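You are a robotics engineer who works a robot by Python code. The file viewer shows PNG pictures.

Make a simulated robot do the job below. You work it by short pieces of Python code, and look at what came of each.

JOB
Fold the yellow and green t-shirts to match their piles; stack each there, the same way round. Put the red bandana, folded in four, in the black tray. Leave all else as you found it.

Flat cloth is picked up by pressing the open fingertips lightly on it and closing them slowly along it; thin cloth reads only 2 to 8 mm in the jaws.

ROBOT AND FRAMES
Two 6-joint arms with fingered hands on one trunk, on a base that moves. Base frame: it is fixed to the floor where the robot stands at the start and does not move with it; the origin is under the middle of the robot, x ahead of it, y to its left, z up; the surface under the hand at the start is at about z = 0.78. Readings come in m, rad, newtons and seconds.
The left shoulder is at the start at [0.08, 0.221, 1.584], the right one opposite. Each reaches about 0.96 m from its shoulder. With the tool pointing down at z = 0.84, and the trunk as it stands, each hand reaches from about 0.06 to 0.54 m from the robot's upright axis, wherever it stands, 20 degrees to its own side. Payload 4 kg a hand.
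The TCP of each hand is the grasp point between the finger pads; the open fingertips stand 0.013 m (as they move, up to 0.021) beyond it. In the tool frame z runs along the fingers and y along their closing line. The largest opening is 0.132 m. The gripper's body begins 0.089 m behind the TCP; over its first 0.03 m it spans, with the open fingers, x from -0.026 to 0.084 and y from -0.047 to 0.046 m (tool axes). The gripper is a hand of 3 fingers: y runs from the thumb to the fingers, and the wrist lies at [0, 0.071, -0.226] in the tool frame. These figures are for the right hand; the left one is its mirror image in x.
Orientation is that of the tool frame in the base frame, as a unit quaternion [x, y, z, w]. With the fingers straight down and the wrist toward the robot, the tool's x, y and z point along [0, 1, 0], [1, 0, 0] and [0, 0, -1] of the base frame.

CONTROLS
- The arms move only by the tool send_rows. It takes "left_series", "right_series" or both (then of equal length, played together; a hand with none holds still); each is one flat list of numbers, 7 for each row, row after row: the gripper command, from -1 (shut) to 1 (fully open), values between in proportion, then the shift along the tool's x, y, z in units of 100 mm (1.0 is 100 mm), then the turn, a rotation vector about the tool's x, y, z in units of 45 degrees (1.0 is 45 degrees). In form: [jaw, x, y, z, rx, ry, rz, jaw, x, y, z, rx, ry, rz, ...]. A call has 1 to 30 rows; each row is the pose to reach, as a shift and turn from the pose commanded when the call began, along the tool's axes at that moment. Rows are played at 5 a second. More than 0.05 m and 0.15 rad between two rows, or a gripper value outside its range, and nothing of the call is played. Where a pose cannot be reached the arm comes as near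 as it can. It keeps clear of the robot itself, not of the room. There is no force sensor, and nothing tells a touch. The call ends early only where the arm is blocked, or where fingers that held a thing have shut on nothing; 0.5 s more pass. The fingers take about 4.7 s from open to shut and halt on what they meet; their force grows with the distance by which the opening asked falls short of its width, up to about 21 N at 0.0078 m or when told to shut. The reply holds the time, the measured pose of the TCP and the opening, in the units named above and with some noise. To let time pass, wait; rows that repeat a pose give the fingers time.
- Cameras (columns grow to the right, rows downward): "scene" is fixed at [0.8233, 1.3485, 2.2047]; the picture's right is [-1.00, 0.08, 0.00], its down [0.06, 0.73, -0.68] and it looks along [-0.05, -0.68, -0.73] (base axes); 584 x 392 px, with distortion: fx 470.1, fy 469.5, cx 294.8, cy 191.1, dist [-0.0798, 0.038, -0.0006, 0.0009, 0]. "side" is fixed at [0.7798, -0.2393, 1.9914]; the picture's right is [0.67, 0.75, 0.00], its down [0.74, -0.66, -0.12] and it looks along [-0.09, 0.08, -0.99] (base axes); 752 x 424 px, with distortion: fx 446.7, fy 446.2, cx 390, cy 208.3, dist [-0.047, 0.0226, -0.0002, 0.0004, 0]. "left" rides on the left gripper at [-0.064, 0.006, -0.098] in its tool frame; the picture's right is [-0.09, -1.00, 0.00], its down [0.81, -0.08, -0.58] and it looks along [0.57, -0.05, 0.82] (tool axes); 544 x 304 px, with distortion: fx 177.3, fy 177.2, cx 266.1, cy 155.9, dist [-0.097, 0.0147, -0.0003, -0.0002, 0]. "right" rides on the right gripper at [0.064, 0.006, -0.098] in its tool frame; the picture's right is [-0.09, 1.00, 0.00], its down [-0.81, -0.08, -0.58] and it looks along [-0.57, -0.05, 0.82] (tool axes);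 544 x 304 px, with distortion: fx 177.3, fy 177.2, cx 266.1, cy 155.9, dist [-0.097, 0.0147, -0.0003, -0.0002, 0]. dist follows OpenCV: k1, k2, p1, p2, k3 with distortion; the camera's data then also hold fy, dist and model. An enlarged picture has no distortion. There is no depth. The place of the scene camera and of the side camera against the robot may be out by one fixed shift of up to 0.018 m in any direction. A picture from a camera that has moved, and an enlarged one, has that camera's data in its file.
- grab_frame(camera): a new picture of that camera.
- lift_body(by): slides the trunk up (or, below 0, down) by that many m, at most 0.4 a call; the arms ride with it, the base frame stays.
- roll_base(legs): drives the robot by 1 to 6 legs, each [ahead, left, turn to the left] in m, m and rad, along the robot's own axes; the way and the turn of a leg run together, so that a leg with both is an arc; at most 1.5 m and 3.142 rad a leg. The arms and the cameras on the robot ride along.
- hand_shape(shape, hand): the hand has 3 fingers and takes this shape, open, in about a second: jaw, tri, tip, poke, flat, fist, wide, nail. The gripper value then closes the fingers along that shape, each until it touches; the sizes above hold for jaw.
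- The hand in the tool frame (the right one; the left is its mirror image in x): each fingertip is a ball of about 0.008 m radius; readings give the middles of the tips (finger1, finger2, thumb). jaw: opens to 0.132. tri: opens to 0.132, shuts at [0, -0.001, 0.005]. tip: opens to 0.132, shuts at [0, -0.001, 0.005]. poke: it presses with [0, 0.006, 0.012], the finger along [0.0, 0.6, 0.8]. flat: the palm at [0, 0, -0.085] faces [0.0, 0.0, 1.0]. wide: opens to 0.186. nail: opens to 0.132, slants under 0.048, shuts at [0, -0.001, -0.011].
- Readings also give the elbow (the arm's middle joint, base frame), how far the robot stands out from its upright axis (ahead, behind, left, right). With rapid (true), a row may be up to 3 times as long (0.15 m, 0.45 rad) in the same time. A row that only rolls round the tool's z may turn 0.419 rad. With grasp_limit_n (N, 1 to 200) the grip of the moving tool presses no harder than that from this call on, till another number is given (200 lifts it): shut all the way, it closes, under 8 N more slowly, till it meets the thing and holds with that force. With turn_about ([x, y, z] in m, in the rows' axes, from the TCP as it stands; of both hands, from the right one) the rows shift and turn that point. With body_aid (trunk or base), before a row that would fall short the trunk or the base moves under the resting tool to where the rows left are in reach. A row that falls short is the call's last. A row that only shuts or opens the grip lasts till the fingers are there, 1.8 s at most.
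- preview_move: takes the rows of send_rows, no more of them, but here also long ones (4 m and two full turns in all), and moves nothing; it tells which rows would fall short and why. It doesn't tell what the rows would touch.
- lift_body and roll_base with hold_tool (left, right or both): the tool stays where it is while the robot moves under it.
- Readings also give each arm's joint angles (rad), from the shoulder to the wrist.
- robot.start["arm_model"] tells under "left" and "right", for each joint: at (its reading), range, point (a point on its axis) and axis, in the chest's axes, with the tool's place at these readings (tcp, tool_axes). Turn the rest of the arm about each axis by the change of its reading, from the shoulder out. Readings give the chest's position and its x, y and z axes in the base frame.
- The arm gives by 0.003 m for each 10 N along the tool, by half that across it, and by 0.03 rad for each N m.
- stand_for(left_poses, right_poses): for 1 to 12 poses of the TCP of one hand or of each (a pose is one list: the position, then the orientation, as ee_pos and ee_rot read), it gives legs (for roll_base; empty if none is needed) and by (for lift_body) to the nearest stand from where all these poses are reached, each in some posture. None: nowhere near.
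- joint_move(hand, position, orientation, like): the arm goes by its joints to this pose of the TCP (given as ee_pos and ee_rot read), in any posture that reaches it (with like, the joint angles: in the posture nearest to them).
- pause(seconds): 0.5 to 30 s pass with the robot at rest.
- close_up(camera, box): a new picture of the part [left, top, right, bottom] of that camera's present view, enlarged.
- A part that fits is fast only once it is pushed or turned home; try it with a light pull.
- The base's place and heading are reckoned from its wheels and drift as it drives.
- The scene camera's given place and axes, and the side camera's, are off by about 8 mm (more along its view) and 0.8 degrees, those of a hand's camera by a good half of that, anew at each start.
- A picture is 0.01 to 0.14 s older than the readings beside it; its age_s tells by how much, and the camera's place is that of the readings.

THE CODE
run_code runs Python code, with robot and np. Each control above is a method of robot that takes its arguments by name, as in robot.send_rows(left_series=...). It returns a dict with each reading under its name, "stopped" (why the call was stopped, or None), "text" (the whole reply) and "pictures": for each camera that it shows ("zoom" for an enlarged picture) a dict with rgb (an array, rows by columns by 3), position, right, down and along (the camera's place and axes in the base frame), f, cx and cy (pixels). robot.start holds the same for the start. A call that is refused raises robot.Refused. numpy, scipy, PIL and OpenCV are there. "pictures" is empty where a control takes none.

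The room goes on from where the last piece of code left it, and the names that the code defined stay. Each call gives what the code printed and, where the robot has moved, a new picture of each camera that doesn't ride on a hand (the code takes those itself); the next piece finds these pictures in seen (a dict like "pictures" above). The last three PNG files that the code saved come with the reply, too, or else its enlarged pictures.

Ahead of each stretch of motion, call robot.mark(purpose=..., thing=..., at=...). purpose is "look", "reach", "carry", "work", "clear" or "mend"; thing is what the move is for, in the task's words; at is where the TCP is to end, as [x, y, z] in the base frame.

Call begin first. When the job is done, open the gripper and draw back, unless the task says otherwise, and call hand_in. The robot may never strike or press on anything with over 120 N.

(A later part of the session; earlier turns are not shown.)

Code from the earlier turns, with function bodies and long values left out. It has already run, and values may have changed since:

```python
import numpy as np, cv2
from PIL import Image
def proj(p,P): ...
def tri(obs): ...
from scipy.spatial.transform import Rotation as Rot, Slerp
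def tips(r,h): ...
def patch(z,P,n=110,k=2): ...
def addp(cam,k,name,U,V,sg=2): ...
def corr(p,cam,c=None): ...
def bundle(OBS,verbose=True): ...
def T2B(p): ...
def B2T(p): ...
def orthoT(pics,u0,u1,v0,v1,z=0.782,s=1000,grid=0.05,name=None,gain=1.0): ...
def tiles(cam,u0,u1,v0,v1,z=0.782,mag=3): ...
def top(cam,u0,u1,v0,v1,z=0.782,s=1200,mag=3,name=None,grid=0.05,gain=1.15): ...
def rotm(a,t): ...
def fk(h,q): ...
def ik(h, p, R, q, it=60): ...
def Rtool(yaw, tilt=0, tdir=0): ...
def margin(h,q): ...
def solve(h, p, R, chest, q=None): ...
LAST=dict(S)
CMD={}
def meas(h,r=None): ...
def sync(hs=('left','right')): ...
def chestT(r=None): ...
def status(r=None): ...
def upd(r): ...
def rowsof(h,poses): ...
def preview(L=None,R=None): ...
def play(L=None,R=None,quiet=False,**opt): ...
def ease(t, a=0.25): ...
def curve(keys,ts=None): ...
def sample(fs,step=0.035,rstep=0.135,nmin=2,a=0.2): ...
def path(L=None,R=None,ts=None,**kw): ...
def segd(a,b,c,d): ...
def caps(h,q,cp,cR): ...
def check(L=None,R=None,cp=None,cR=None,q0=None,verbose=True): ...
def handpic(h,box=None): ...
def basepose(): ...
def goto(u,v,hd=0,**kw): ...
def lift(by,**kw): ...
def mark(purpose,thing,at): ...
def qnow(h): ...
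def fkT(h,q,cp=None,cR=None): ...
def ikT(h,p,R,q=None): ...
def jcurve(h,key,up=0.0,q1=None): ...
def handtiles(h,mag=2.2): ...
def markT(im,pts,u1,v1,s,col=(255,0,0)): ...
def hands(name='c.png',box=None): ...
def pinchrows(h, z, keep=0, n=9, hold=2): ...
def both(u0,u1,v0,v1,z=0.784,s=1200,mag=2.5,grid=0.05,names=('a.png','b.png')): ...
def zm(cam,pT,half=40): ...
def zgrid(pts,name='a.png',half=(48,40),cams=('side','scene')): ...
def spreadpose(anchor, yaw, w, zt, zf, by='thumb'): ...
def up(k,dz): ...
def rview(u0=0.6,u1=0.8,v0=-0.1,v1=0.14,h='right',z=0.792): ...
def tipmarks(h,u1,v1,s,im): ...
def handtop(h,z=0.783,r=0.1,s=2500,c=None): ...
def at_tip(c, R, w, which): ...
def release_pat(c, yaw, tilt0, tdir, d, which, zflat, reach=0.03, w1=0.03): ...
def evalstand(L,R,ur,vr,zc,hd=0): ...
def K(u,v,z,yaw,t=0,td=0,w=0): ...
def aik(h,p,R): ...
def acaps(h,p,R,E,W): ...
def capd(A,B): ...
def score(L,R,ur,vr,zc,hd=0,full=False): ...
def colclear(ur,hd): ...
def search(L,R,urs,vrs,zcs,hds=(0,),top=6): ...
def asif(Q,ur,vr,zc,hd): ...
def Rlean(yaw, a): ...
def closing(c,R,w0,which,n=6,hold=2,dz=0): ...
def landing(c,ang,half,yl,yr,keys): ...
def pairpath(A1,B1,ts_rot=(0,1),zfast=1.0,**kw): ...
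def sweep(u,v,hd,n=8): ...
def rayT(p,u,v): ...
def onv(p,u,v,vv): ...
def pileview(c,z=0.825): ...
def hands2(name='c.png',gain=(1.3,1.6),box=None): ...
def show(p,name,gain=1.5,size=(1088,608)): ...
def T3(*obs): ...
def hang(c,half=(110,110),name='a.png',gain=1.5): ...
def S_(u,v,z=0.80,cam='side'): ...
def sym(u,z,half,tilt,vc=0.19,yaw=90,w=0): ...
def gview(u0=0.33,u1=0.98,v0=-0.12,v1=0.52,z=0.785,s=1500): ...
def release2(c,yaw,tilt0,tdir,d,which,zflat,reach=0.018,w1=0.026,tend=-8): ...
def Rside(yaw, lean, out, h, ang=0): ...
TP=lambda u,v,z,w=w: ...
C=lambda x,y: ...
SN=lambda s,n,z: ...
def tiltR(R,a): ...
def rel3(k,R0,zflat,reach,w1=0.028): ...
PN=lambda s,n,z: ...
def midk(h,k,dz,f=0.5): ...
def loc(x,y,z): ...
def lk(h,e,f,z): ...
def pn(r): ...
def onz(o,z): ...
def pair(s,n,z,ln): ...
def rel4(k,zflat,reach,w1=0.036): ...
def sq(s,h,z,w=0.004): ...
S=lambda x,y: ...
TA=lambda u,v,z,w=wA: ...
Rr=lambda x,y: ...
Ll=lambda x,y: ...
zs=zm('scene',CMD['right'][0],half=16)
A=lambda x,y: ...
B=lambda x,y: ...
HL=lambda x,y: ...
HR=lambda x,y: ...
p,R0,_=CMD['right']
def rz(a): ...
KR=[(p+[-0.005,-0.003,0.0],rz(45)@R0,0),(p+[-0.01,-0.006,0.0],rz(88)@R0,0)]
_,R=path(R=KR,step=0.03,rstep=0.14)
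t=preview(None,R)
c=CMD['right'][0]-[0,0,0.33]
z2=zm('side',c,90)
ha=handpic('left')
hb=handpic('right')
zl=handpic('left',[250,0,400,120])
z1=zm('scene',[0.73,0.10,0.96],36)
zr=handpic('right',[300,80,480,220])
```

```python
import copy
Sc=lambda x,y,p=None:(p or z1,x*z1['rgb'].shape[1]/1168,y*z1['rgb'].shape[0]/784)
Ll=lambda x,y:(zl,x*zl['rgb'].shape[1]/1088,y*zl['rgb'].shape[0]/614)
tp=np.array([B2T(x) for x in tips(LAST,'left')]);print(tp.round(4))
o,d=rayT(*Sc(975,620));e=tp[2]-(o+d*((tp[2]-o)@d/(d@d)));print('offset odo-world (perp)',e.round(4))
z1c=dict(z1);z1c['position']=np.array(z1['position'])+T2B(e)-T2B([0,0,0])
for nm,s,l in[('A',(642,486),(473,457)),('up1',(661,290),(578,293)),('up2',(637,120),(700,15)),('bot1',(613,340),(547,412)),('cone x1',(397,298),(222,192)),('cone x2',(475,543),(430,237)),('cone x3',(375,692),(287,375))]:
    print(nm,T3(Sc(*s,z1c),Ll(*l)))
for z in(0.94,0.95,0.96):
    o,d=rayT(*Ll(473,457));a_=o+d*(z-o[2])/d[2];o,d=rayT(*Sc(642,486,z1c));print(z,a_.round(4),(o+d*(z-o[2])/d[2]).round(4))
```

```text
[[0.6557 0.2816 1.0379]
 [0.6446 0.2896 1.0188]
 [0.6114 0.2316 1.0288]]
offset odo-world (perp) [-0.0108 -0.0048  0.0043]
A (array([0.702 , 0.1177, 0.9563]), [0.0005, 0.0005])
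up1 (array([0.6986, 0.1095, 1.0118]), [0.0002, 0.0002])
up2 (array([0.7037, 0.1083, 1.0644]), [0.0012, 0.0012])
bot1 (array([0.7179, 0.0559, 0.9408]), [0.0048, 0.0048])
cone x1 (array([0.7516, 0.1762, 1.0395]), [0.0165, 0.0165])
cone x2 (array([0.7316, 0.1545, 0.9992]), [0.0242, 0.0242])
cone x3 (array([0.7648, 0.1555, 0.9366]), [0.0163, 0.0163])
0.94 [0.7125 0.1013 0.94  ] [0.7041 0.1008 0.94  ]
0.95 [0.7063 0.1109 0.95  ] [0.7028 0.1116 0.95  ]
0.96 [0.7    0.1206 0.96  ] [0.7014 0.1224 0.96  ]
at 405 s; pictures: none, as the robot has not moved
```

```python
RG=Rtool(55,76,-35);wG=0.05
FG=lambda u,v,z,w=wG: at_tip([u,v,z],RG,w,'fingers')
ks=[FG(0.690,0.195,0.988),FG(0.709,0.152,0.981),FG(0.714,0.132,0.980)]
ks[0]=(ks[0][0],Rtool(55,70,-35),wG)
for x in score(ks+[FG(0.717,0.09,0.978)],[tuple(CMD['right'])]*4,*chestT()[0],0,True): print(x)
L,_=path(L=ks,step=0.028)
t=preview(L,None);print(t[:60],len(L));assert 'every row' in t
play(L,None)
zl=handpic('left',[150,20,400,220]);z1=zm('scene',[0.71,0.11,0.97],30)
show(zl,'a.png',gain=1.5,size=(1088,614));show(z1,'b.png',1.8,(1168,784))
```

```text
[(0.26, [-0.21, -0.18, 1.46, 1.42, -1.08, 0.04]), (0.11, [0.17, 0.5, 1.58, 1.73, -1.9, 1.84]), 0.244]
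[(0.34, [-0.33, -0.08, 1.27, 1.6, -0.97, -0.17]), (0.11, [0.17, 0.5, 1.58, 1.73, -1.9, 1.84]), 0.237]
[(0.37, [-0.38, -0.05, 1.23, 1.63, -0.92, -0.18]), (0.11, [0.17, 0.5, 1.58, 1.73, -1.9, 1.84]), 0.231]
[(0.42, [-0.49, 0.01, 1.16, 1.69, -0.82, -0.21]), (0.11, [0.17, 0.5, 1.58, 1.73, -1.9, 1.84]), 0.224]
every row is in reach
left fingertips at the last pose, as n 8
t=407.4 stopped: None chest [0.177 0.188 1.575] hd 0.0
  left [0.691  0.1056 0.981 ] err [-0.1 -2.2 -0.2] rot 0.002 w 0.0481 tips [[-0.0118, 0.0329, 0.0065], [0.0117, 0.0331, 0.005], [-0.0001, -0.0335, 0.0051]] q [-0.38, -0.06, 1.25, 1.62, -0.92, -0.18]
  right [0.759  0.0938 1.3095] err [-0.2 -2.  -0.1] rot 0.005 w 0.002 tips [[0.0113, 0.0026, 0.0032], [-0.0115, 0.0048, 0.0044], [0.0005, -0.003, 0.0004]] q [0.17, 0.5, 1.61, 1.73, -1.89, 1.85]
at 408 s; pictures: scene, side, a.png, b.png
```

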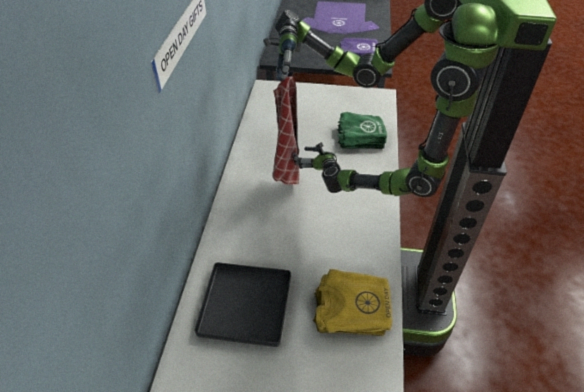

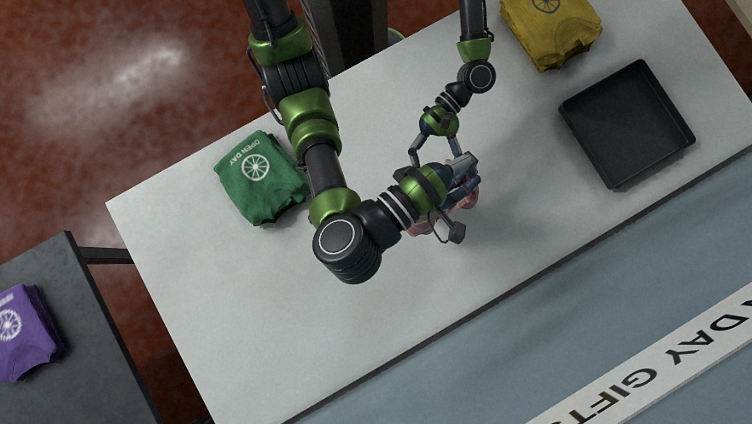

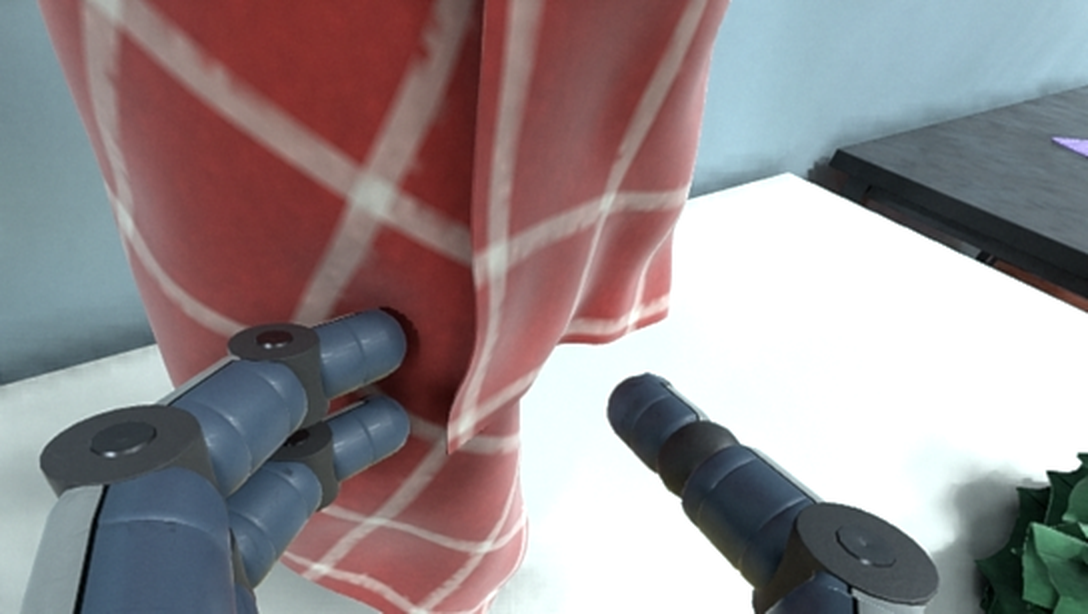

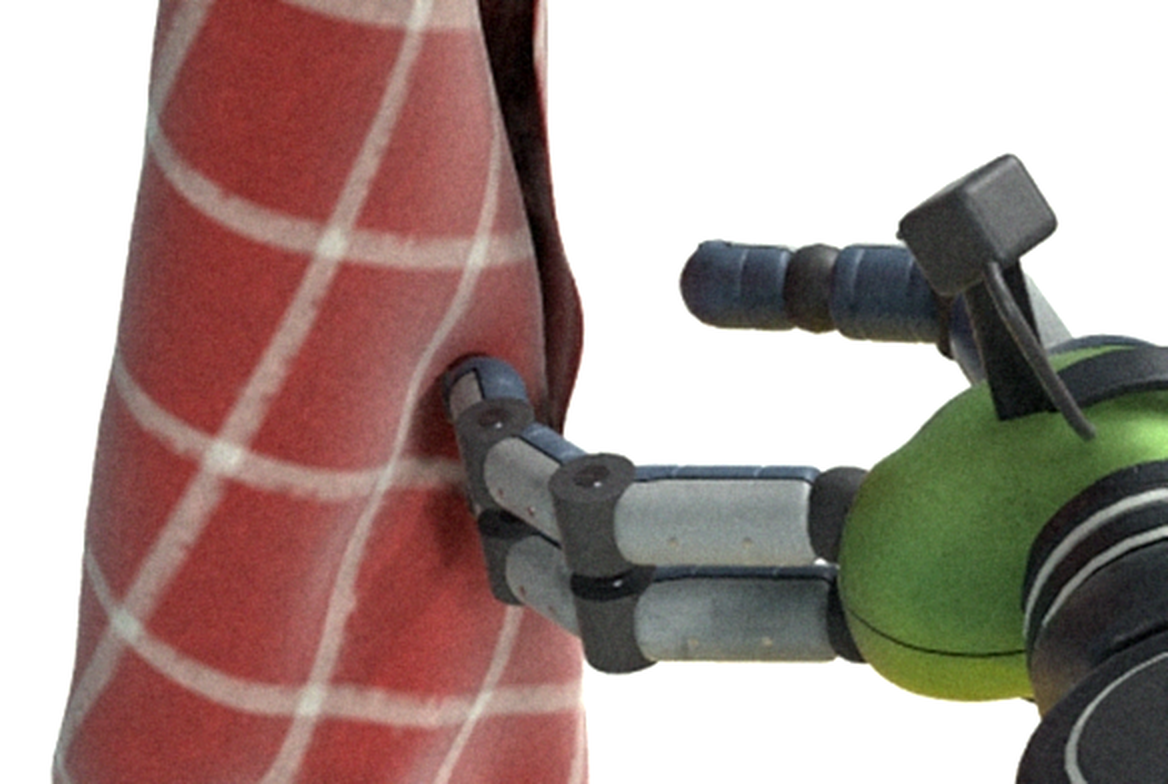

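```python
tp=np.array([B2T(x) for x in tips(LAST,'left')]);print(tp.round(4))
o,d=rayT(*Sc(722,284));e=tp[2]-(o+d*((tp[2]-o)@d/(d@d)));print('offset',e.round(4))
z1c=dict(z1);z1c['position']=np.array(z1['position'])+T2B(e)-T2B([0,0,0])
pl,Rl=CMD['left'][0],CMD['left'][1]
def rep(n,x): print(n,np.round(x,4),'tool',np.round(Rl.T@(x-pl),4))
for nm,l,zz in[('A',(449,452),0.956),('up1 edge',(474,270),1.005),('bot1',(548,362),0.952),('x11',(608,205),1.0)]:
    o,d=rayT(*Ll(*l))
    for z in(zz-0.006,zz,zz+0.006):
        x=o+d*(z-o[2])/d[2];rep(nm,x);print('     scene px',np.round(np.array(proj(z1c,T2B(x))).ravel()*2))
print(T3(Sc(582,305,z1c),Ll(474,270)))
print('cone cross',T3(Sc(478,252,z1c),Ll(372,195)))
```

```text
[[0.7173 0.1272 0.991 ]
 [0.7116 0.1315 0.9685]
 [0.6758 0.0753 0.9798]]
offset [-0.0095 -0.0047  0.0042]
A [0.7068 0.1111 0.95  ] tool [0.0276 0.0117 0.0182]
     scene px [550. 496.]
A [0.7028 0.1133 0.956 ] tool [0.0229 0.0112 0.0123]
     scene px [568. 483.]
A [0.6987 0.1154 0.962 ] tool [0.0182 0.0107 0.0064]
     scene px [586. 470.]
up1 edge [0.7212 0.0955 0.999 ] tool [-0.0249  0.0072  0.0264]
     scene px [489. 259.]
up1 edge [0.713  0.1006 1.005 ] tool [-0.0284  0.0067  0.0157]
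     scene px [526. 256.]
up1 edge [0.7049 0.1057 1.011 ] tool [-0.0319  0.0062  0.0049]
     scene px [562. 253.]
bot1 [0.7281 0.0575 0.946 ] tool [ 0.0199 -0.0199  0.0659]
     scene px [482. 329.]
bot1 [0.7232 0.0622 0.952 ] tool [ 0.0157 -0.0189  0.0579]
     scene px [502. 324.]
bot1 [0.7182 0.067  0.958 ] tool [ 0.0115 -0.0178  0.0499]
     scene px [522. 320.]
x11 [0.7423 0.0302 0.994 ] tool [-0.0333 -0.0341  0.0808]
     scene px [430.  63.]
x11 [0.733  0.0402 1.    ] tool [-0.0359 -0.0313  0.0663]
     scene px [468.  75.]
x11 [0.7237 0.0503 1.006 ] tool [-0.0385 -0.0284  0.0519]
     scene px [506.  88.]
(array([0.7005, 0.1113, 1.0097]), [0.0053, 0.0053])
cone cross (array([0.7199, 0.1202, 1.0225]), [0.0003, 0.0003])
at 408 s; pictures: none, as the robot has not moved
```

```python
zdir=np.array([np.cos(np.radians(-35)),np.sin(np.radians(-35)),0])
L=[(pl+zdir*s+[0,0,0.001*s/0.028],Rl,wG) for s in(0.005,0.013,0.021,0.027,0.029)]
play(L,None)
zl=handpic('left',[150,20,400,220]);z1=zm('scene',[0.71,0.11,0.97],30)
show(zl,'a.png',gain=1.5,size=(1088,614));show(z1,'b.png',1.8,(1168,784))
```

```text
t=409.9 stopped: None chest [0.177 0.188 1.575] hd 0.0
  left [0.7151 0.0899 0.9813] err [ 0.3 -1.2 -0.9] rot 0.002 w 0.0481 tips [[-0.0118, 0.0329, 0.0065], [0.0117, 0.0331, 0.005], [-0.0001, -0.0335, 0.0051]] q [-0.4, 0.02, 1.17, 1.64, -0.9, -0.19]
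  right [0.7593 0.0937 1.3093] err [ 0.2 -2.  -0.3] rot 0.005 w 0.002 tips [[0.0113, 0.0026, 0.0032], [-0.0115, 0.0048, 0.0044], [0.0005, -0.003, 0.0004]] q [0.17, 0.5, 1.61, 1.73, -1.89, 1.85]
at 410 s; pictures: scene, side, a.png, b.png
```

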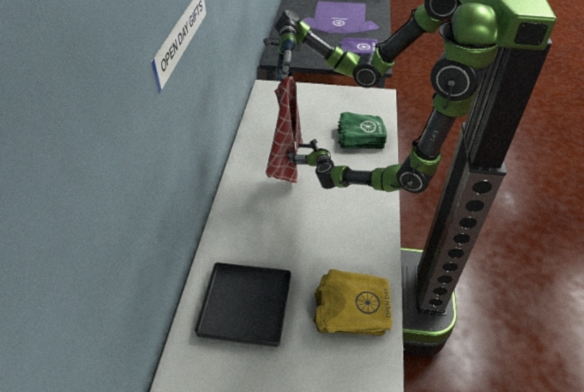

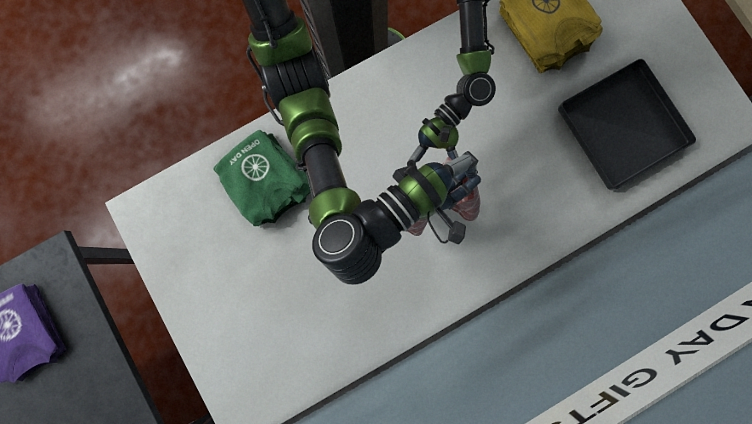

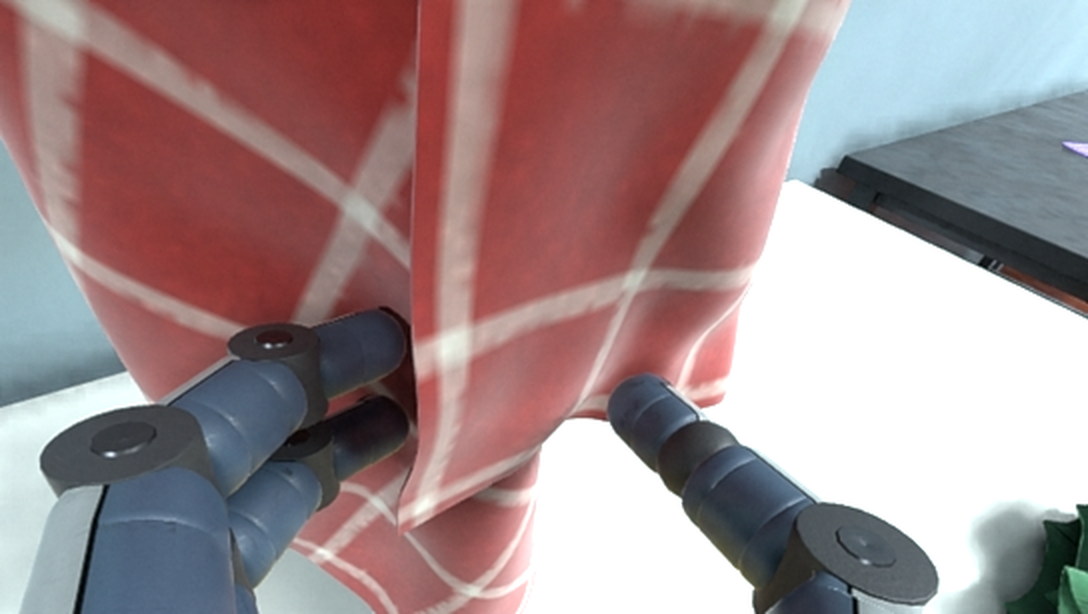

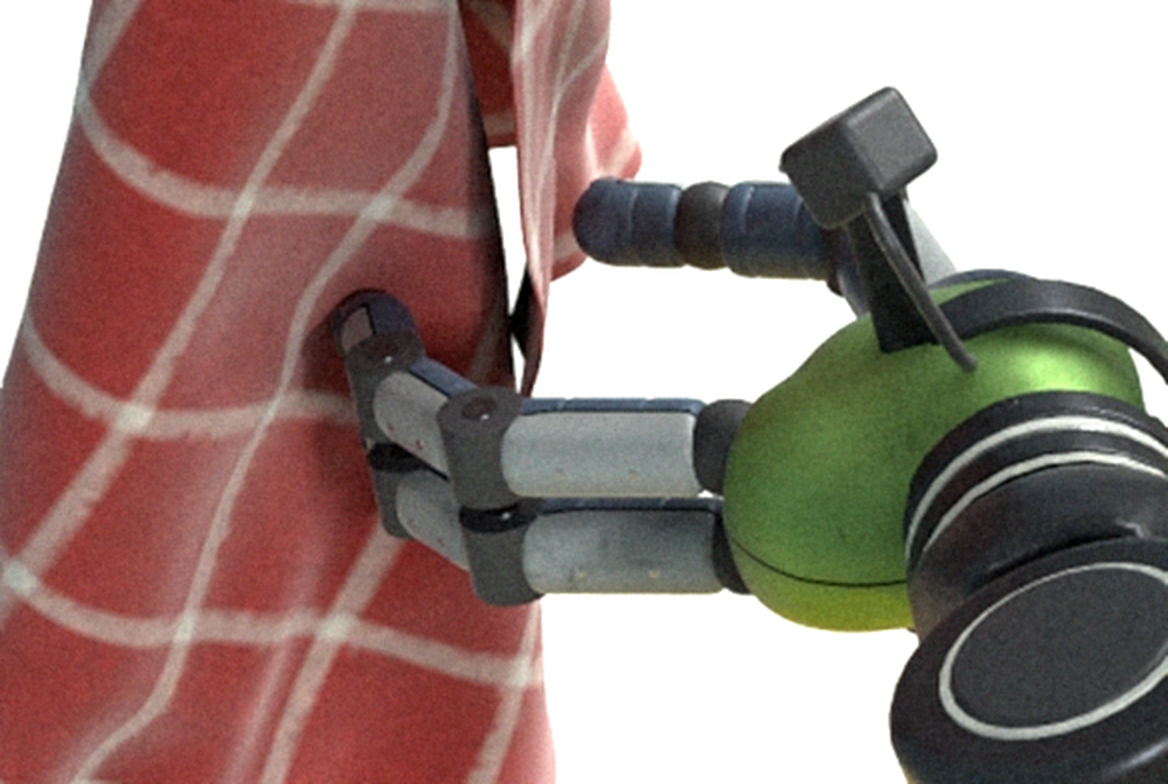

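```python
pl=CMD['left'][0].copy()
L=[(pl+Rl[:,1]*(-0.003)*min(1,i/6)+zdir*0.002*min(1,i/6),Rl,wG*max(0,1-i/8)) for i in range(1,11)]
play(L,None)
pl=CMD['left'][0].copy()
L,_=path(L=[(pl+[-0.022,0.035,0.006],Rl,0)],step=0.014)
play(L,None)
zl=handpic('left',[150,20,400,220]);z1=zm('scene',[0.71,0.12,0.99],36)
show(zl,'a.png',gain=1.5,size=(1088,614));show(z1,'b.png',1.8,(1168,784))
```

```text
t=416.1 stopped: None chest [0.177 0.188 1.575] hd 0.0
  left [0.7148 0.0862 0.9815] err [ 0.  -1.3 -0.7] rot 0.002 w 0.0077 tips [[-0.012, 0.008, 0.0032], [0.0123, 0.0082, 0.0031], [-0.0007, -0.0044, -0.0002]] q [-0.4, 0.02, 1.16, 1.64, -0.9, -0.19]
  right [0.7593 0.0937 1.3093] err [ 0.2 -2.  -0.3] rot 0.005 w 0.0019 tips [[0.0113, 0.0026, 0.0032], [-0.0115, 0.0048, 0.0044], [0.0005, -0.003, 0.0004]] q [0.17, 0.5, 1.61, 1.73, -1.89, 1.85]
t=417.3 stopped: None chest [0.177 0.188 1.575] hd 0.0
  left [0.6927 0.121  0.9878] err [-0.1 -1.6 -0.4] rot 0.002 w 0.0053 tips [[-0.0123, 0.0076, 0.004], [0.0121, 0.008, 0.0038], [-0.0005, -0.0035, -0.0002]] q [-0.33, -0.08, 1.3, 1.59, -0.96, -0.15]
  right [0.7592 0.0939 1.3094] err [ 0.  -1.8 -0.2] rot 0.005 w 0.0019 tips [[0.0113, 0.0026, 0.0032], [-0.0115, 0.0048, 0.0044], [0.0005, -0.003, 0.0004]] q [0.17, 0.5, 1.6, 1.73, -1.89, 1.85]
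at 418 s; pictures: scene, side, a.png, b.png
```

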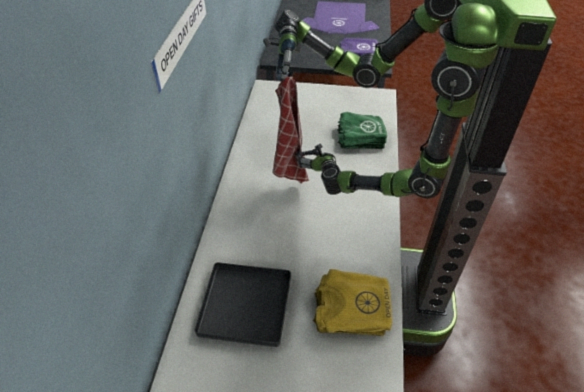

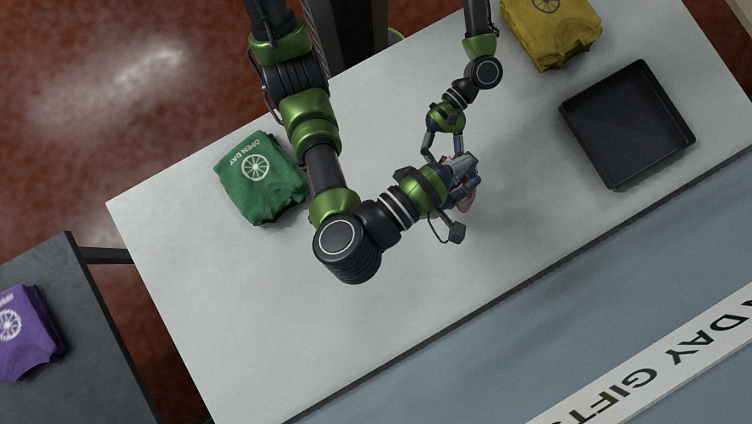

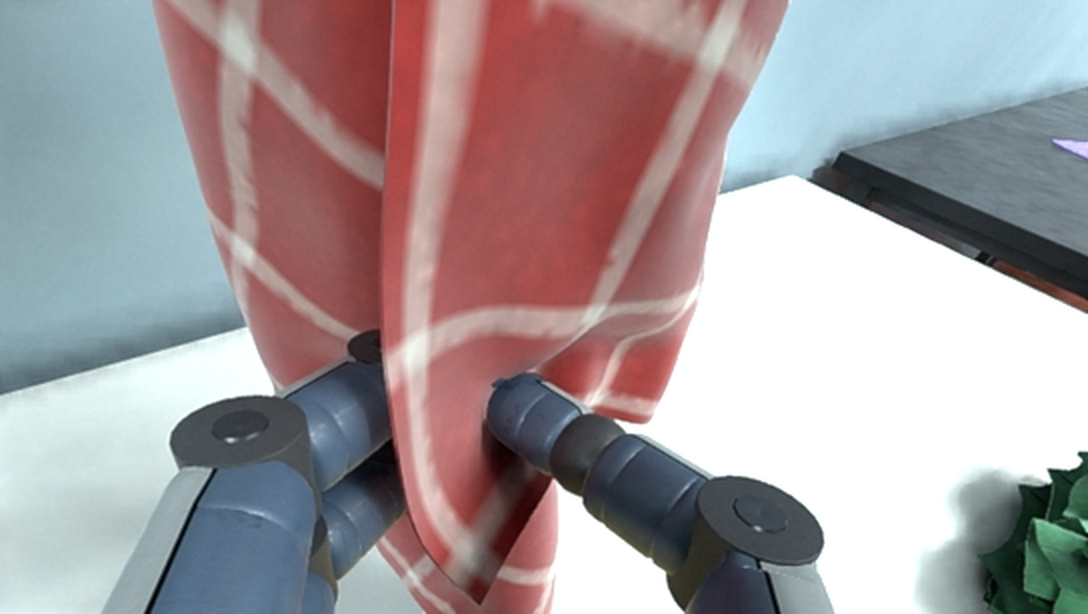

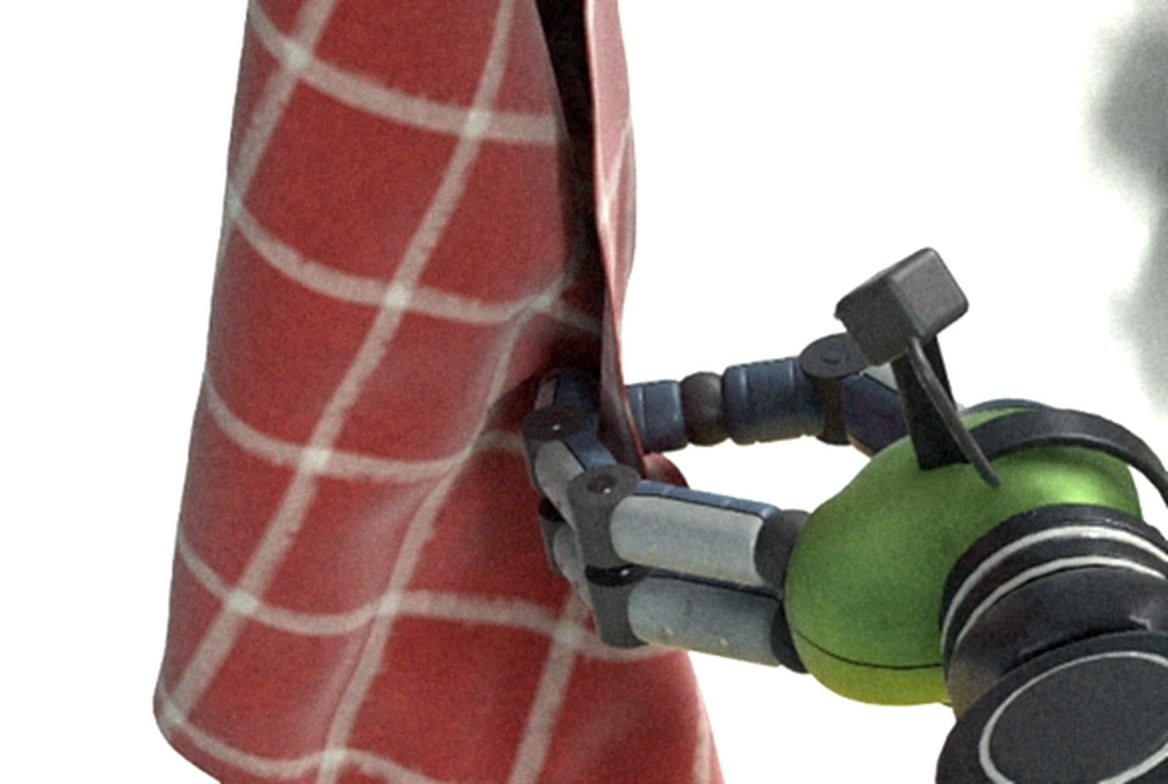

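```python
pl=CMD['left'][0].copy()
L,_=path(L=[(np.array([0.645,0.112,0.998]),Rl,0)],step=0.014)
play(L,None)
zl=handpic('left',[150,20,400,220]);z1=zm('scene',[0.69,0.12,0.99],40);z2=zm('side',[0.68,0.11,0.99],45)
show(zl,'a.png',gain=1.5,size=(1088,614));show(z1,'b.png',1.8,(1168,784));show(z2,'c.png',1.8)
```

```text
t=419.5 stopped: None chest [0.176 0.188 1.575] hd 0.0
  left [0.6452 0.1108 0.9978] err [ 0.2 -1.2 -0.2] rot 0.002 w 0.0053 tips [[-0.0123, 0.0076, 0.004], [0.0121, 0.008, 0.0038], [-0.0005, -0.0035, -0.0002]] q [-0.42, -0.2, 1.44, 1.6, -0.87, -0.12]
  right [0.7592 0.0939 1.3094] err [ 0.  -1.8 -0.2] rot 0.005 w 0.0019 tips [[0.0113, 0.0026, 0.0032], [-0.0115, 0.0048, 0.0044], [0.0005, -0.003, 0.0004]] q [0.17, 0.5, 1.6, 1.73, -1.89, 1.85]
at 420 s; pictures: scene, side, a.png, b.png, c.png
```

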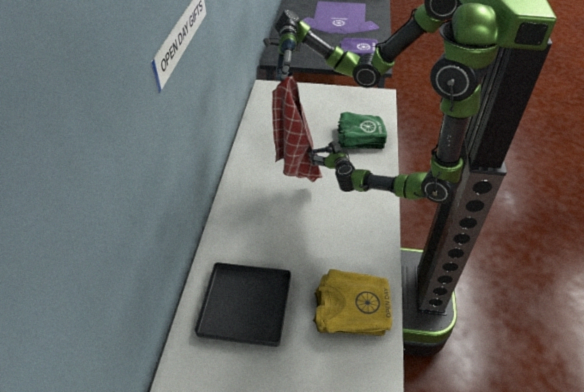

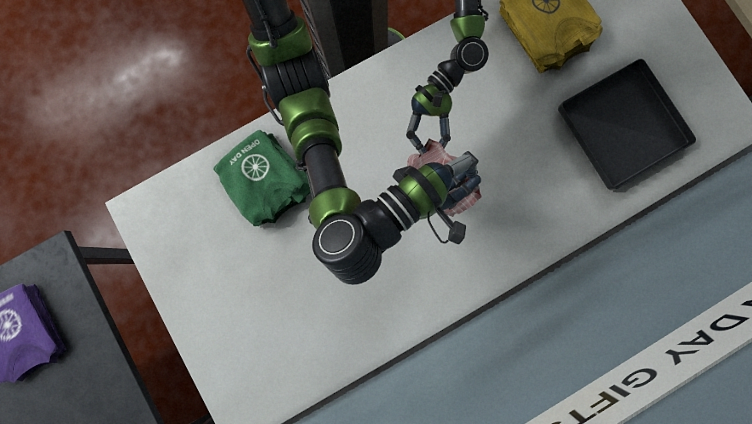

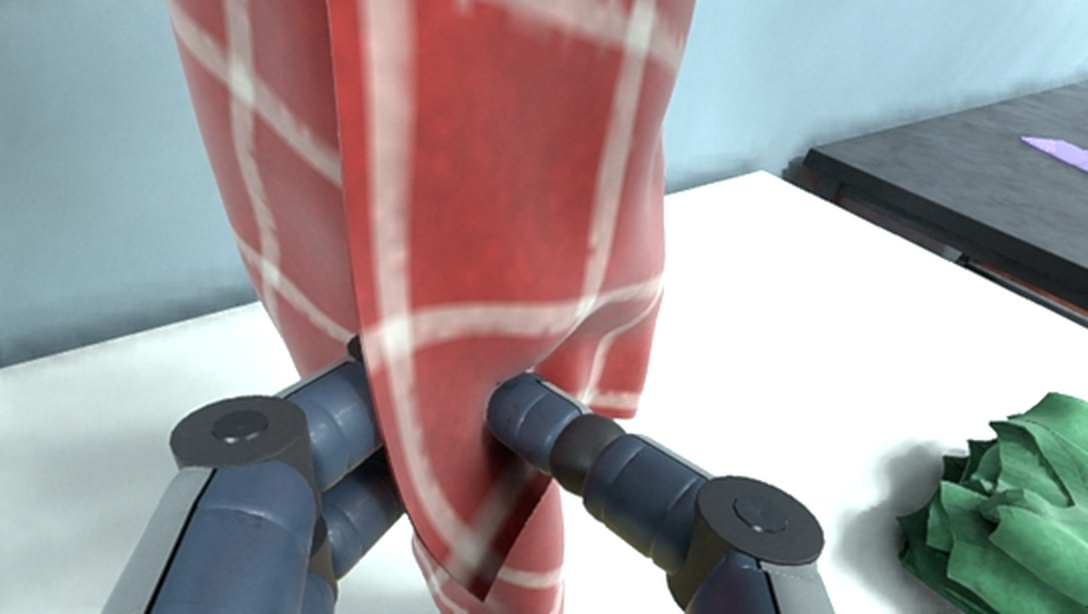

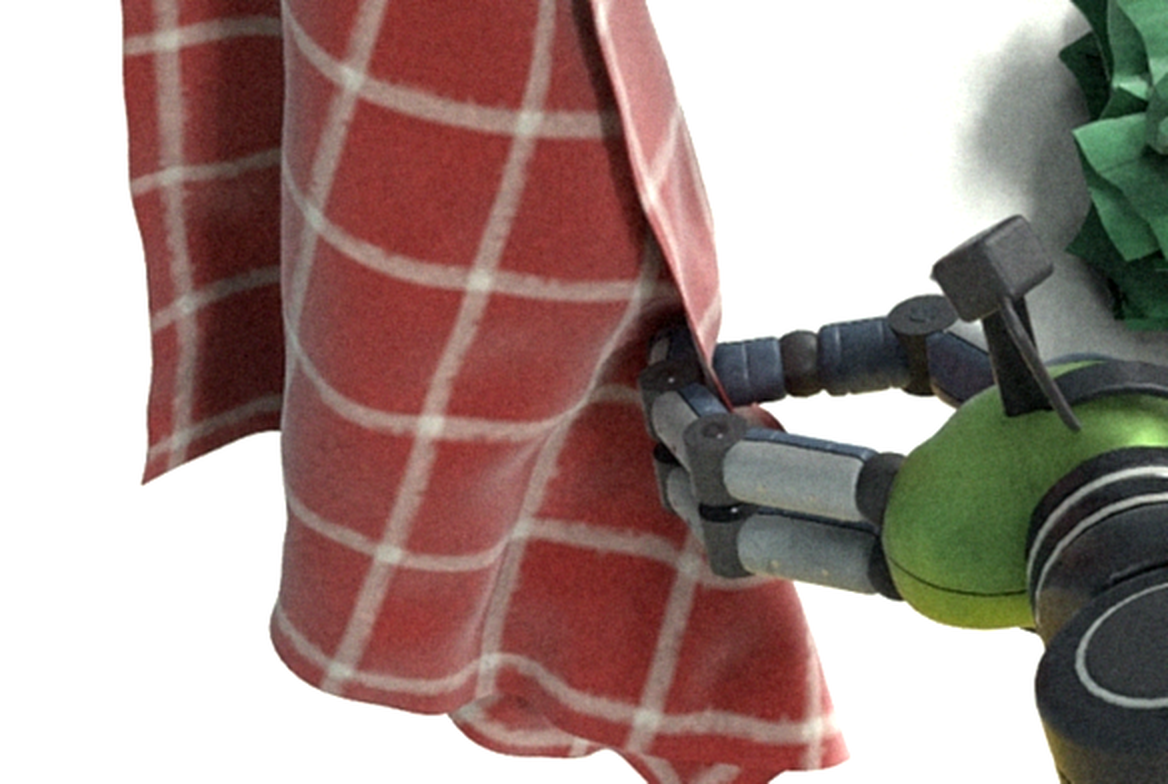

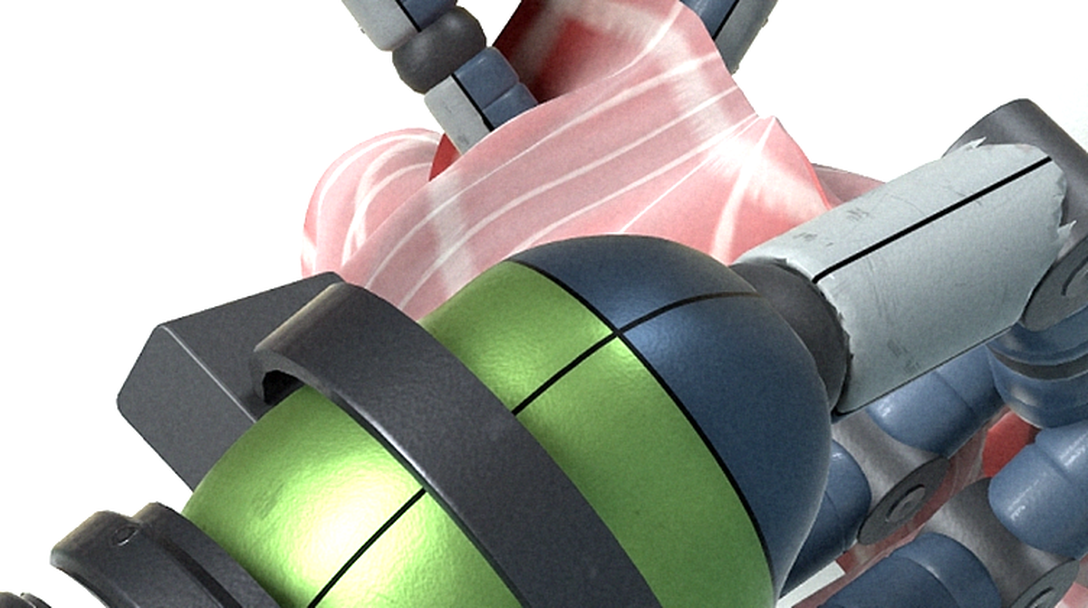

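```python
mark('mend','red bandana: free the second layer from the left pinch',[0.64,0.085,1.0])
L,_=path(L=[(np.array([0.643,0.083,0.999]),Rl,0)],step=0.012)
c=L[-1][0]+Rl@[0,0.009,0.005]
L+=[at_tip(c,Rl,w_,'fingers') for w_ in(0.007,0.012,0.016,0.018,0.018,0.018)]
play(L,None)
zl=handpic('left',[150,20,400,220]);z1=zm('scene',[0.69,0.10,0.99],40)
show(zl,'a.png',gain=1.5,size=(1088,614));show(z1,'b.png',1.8,(1168,784))
```

```text
t=422.3 stopped: None chest [0.177 0.188 1.575] hd 0.0
  left [0.6388 0.0754 0.9991] err [ 0.4 -1.1  0.1] rot 0.002 w 0.0168 tips [[-0.0119, 0.0172, 0.0046], [0.0133, 0.017, 0.0052], [0.0006, -0.0176, 0.0044]] q [-0.55, -0.17, 1.42, 1.64, -0.76, -0.12]
  right [0.7593 0.0938 1.3093] err [ 0.1 -1.9 -0.3] rot 0.005 w 0.0019 tips [[0.0113, 0.0026, 0.0032], [-0.0115, 0.0048, 0.0044], [0.0005, -0.003, 0.0004]] q [0.17, 0.5, 1.6, 1.73, -1.89, 1.85]
at 423 s; pictures: scene, side, a.png, b.png
```

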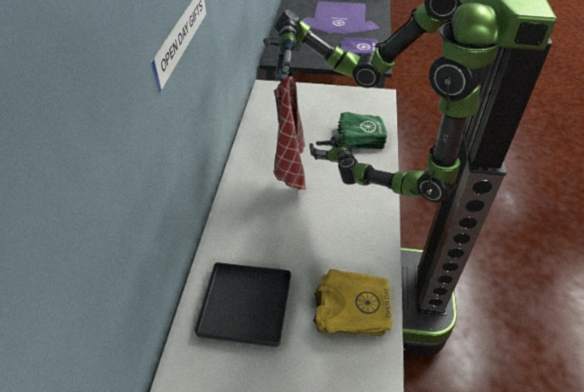

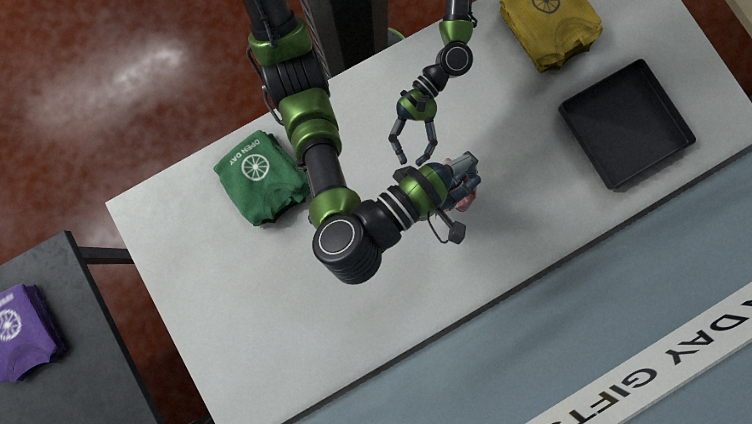

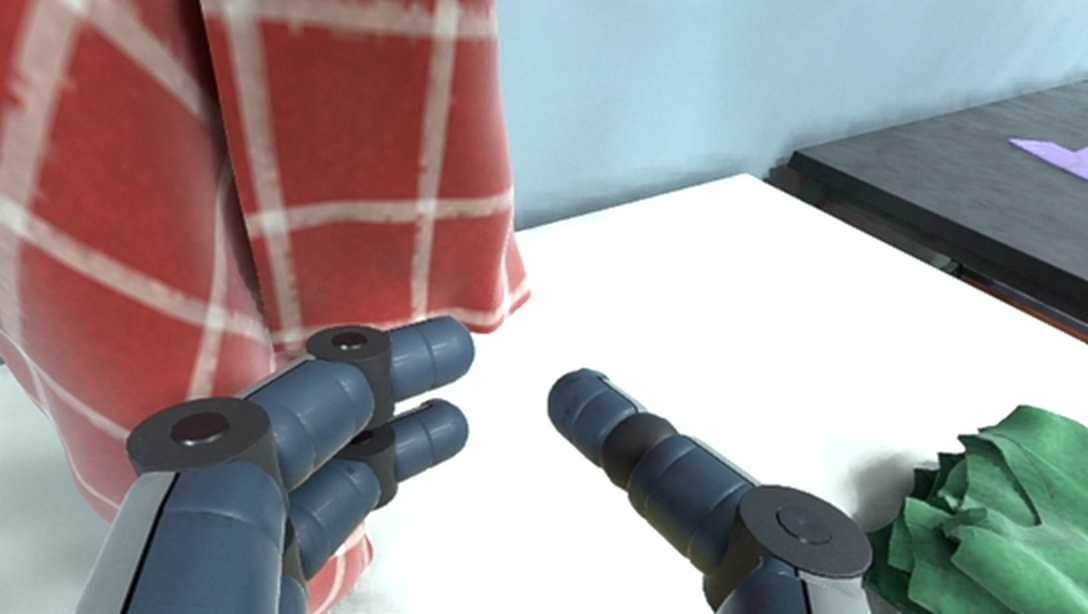

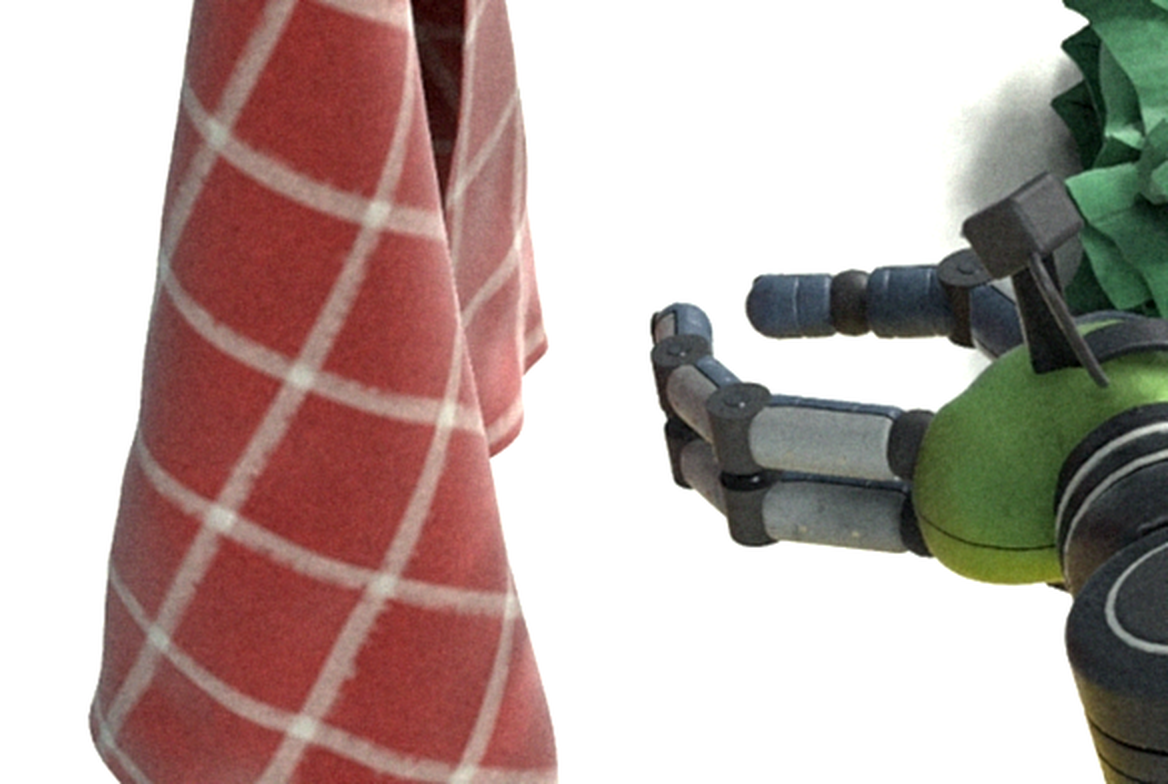

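```python
z1=zm('scene',[0.73,0.10,1.0],70);zl=handpic('left')
show(zl,'a.png',gain=1.3,size=(1088,614));show(z1,'b.png',1.5,(1168,784))
pr,Rr_,_=CMD['right']
for du in(0.10,0.15):
  kr=(pr+[-du,0,-0.115],Rr_,0)
  for az,tl in[(-35,70),(-50,70),(-60,65),(-72,65),(-60,55)]:
    print(du,az,tl,score([K(0.705-du,0.09,0.868,az+90,tl,az,0.04)],[kr],*chestT()[0],0,True))
for az,tl in[(-60,76),(-72,76),(-72,60)]:
    print('here',az,tl,score([K(0.705,0.09,0.982,az+90,tl,az,0.04)],[tuple(CMD['right'])],*chestT()[0],0,True))
```

```text
0.1 -35 70 [[(0.29, [-0.57, -0.03, 0.87, 1.94, -0.8, -0.53]), (0.05, [0.21, 0.16, 1.75, 1.68, -1.95, 1.65]), 0.207]]
0.1 -50 70 [[(0.23, [-0.4, 0.08, 0.75, 1.61, -1.12, -0.47]), (0.05, [0.21, 0.16, 1.75, 1.68, -1.95, 1.65]), 0.203]]
0.1 -60 65 [[(0.23, [-0.33, 0.14, 0.75, 1.38, -1.28, -0.35]), (0.05, [0.21, 0.16, 1.75, 1.68, -1.95, 1.65]), 0.192]]
0.1 -72 65 [[(0.08, [-0.28, 0.33, 0.44, 1.24, -1.44, -0.5]), (0.05, [0.21, 0.16, 1.75, 1.68, -1.95, 1.65]), 0.189]]
0.1 -60 55 [[(0.33, [-0.37, 0.09, 0.94, 1.21, -1.26, -0.04]), (0.05, [0.21, 0.16, 1.75, 1.68, -1.95, 1.65]), 0.176]]
0.15 -35 70 [[(0.32, [-0.69, -0.14, 0.99, 2.06, -0.72, -0.58]), (0.03, [0.24, 0.03, 1.9, 1.7, -1.98, 1.68]), 0.207]]
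0.15 -50 70 [[(0.31, [-0.47, -0.06, 0.91, 1.66, -1.06, -0.45]), (0.03, [0.24, 0.03, 1.9, 1.7, -1.98, 1.68]), 0.203]]
0.15 -60 65 [[(0.32, [-0.39, -0.01, 0.93, 1.4, -1.24, -0.3]), (0.03, [0.24, 0.03, 1.9, 1.7, -1.98, 1.68]), 0.192]]
0.15 -72 65 [[(0.25, [-0.33, 0.11, 0.78, 1.25, -1.44, -0.38]), (0.03, [0.24, 0.03, 1.9, 1.7, -1.98, 1.68]), 0.189]]
0.15 -60 55 [[(0.37, [-0.43, -0.05, 1.1, 1.23, -1.22, 0.0]), (0.03, [0.24, 0.03, 1.9, 1.7, -1.98, 1.68]), 0.176]]
here -60 76 [[(0.3, [-0.23, 0.23, 0.88, 1.42, -1.45, -0.28]), (0.11, [0.17, 0.5, 1.58, 1.73, -1.89, 1.84]), 0.213]]
here -72 76 [[(0.14, [-0.2, 0.43, 0.57, 1.31, -1.64, -0.43]), (0.11, [0.17, 0.5, 1.58, 1.73, -1.89, 1.84]), 0.21]]
here -72 60 [[(0.32, [-0.24, 0.33, 0.93, 1.13, -1.64, -0.01]), (0.11, [0.17, 0.5, 1.58, 1.73, -1.89, 1.84]), 0.182]]
at 426 s; pictures: a.png, b.png
```

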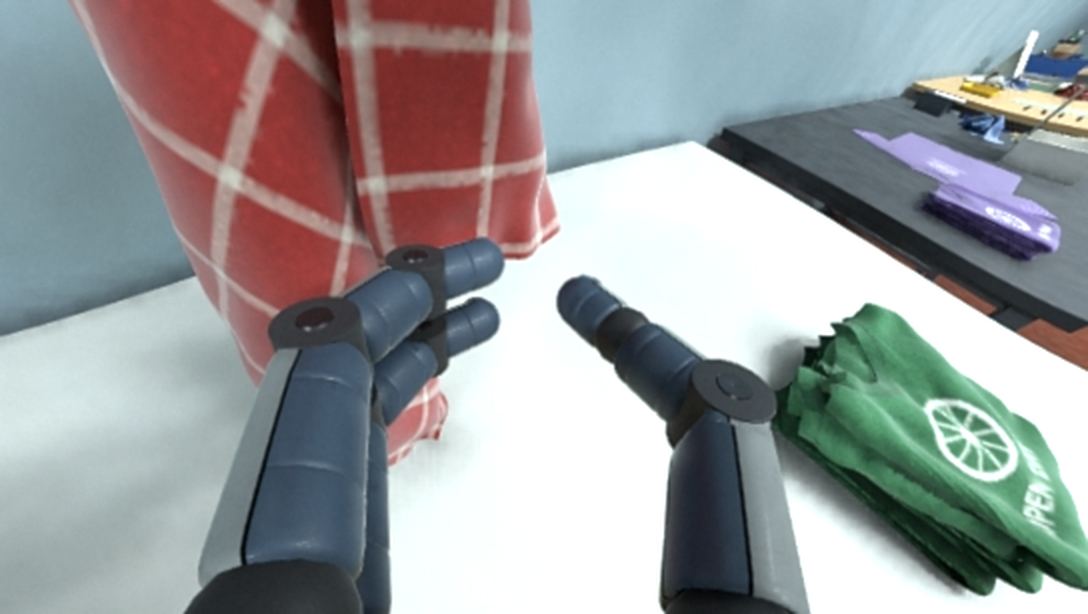

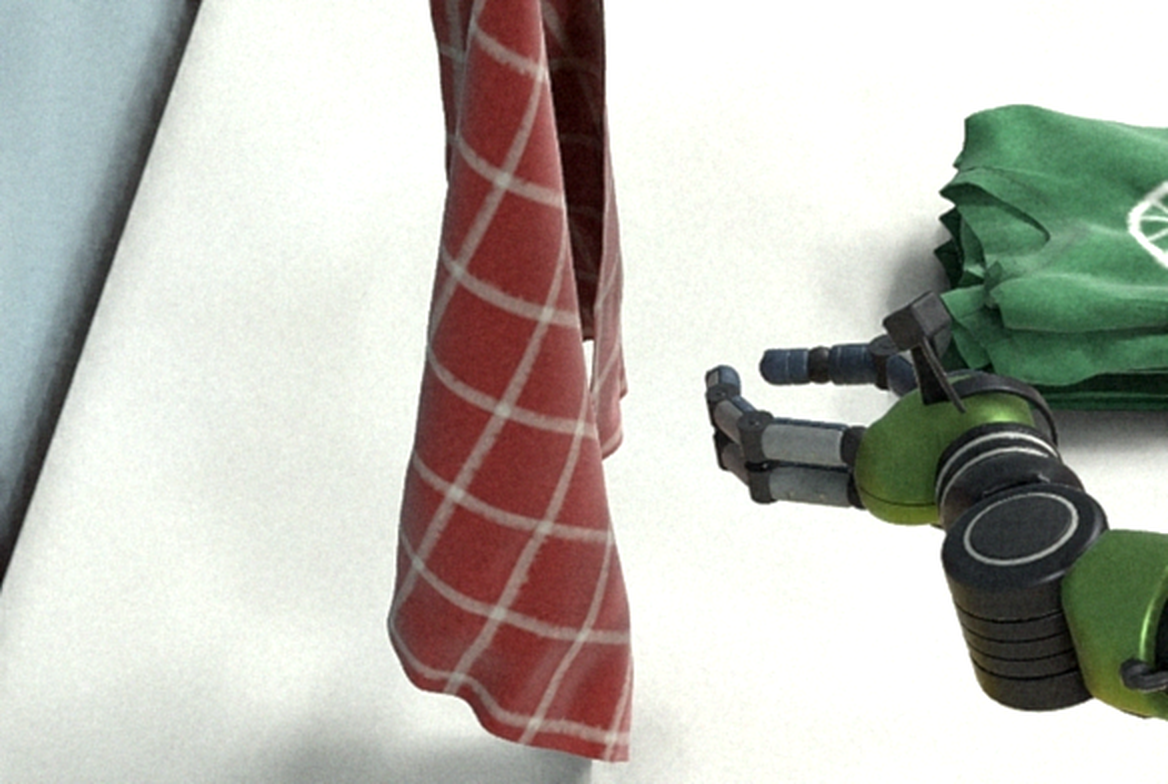

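```python
CMD['left'][2]=0.018
R1=rz(-6)@Rr_
KR=[(pr+[-0.045,0.008,-0.025],rz(-2)@Rr_,0),(pr+[-0.10,0.02,-0.085],rz(-5)@Rr_,0),(pr+[-0.15,0.03,-0.118],R1,0)]
KL=[K(0.575,0.125,0.975,52,73,-38,0.026),K(0.52,0.185,0.925,47,68,-43,0.036),K(0.495,0.215,0.90,42,66,-48,0.04)]
L,R=path(L=KL,R=KR,ts=[0,1,2,3],step=0.025)
check(L,R);t=preview(L,R);print(t[:100]);assert 'every row' in t
play(L,R)
z1=zm('scene',[0.62,0.12,0.92],60);zl=handpic('left',[130,0,420,200]);z2=zm('side',[0.62,0.12,0.90],80)
show(zl,'a.png',gain=1.4,size=(1088,614));show(z1,'b.png',1.6,(1168,784));show(z2,'c.png',1.6)
```

```text
n 17 {'left': 'err 0.0002 marg 0.57@(16, 4) dq 0.07', 'right': 'err 0.0002 marg 0.12@(0, 4) dq 0.05'} arms 0.207 zmin 0.900 umax 0.841
every row is in reach
left fingertips at the last pose, as now bent (base frame): [[0.548, 0.106, 0.
t=430.8 stopped: None chest [0.175 0.188 1.575] hd 0.0
  left [0.4949 0.2135 0.8998] err [-0.1 -1.5 -0.2] rot 0.003 w 0.0364 tips [[-0.012, 0.0265, 0.0058], [0.0122, 0.0281, 0.0066], [0.0, -0.0295, 0.0052]] q [0.04, -0.39, 1.37, 1.28, -1.43, -0.3]
  right [0.6093 0.124  1.1916] err [ 0.2 -1.7  0. ] rot 0.002 w 0.0019 tips [[0.0113, 0.0026, 0.0032], [-0.0115, 0.0048, 0.0044], [0.0005, -0.003, 0.0004]] q [0.17, -0.04, 1.98, 1.63, -1.82, 1.67]
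at 431 s; pictures: scene, side, a.png, b.png, c.png
```

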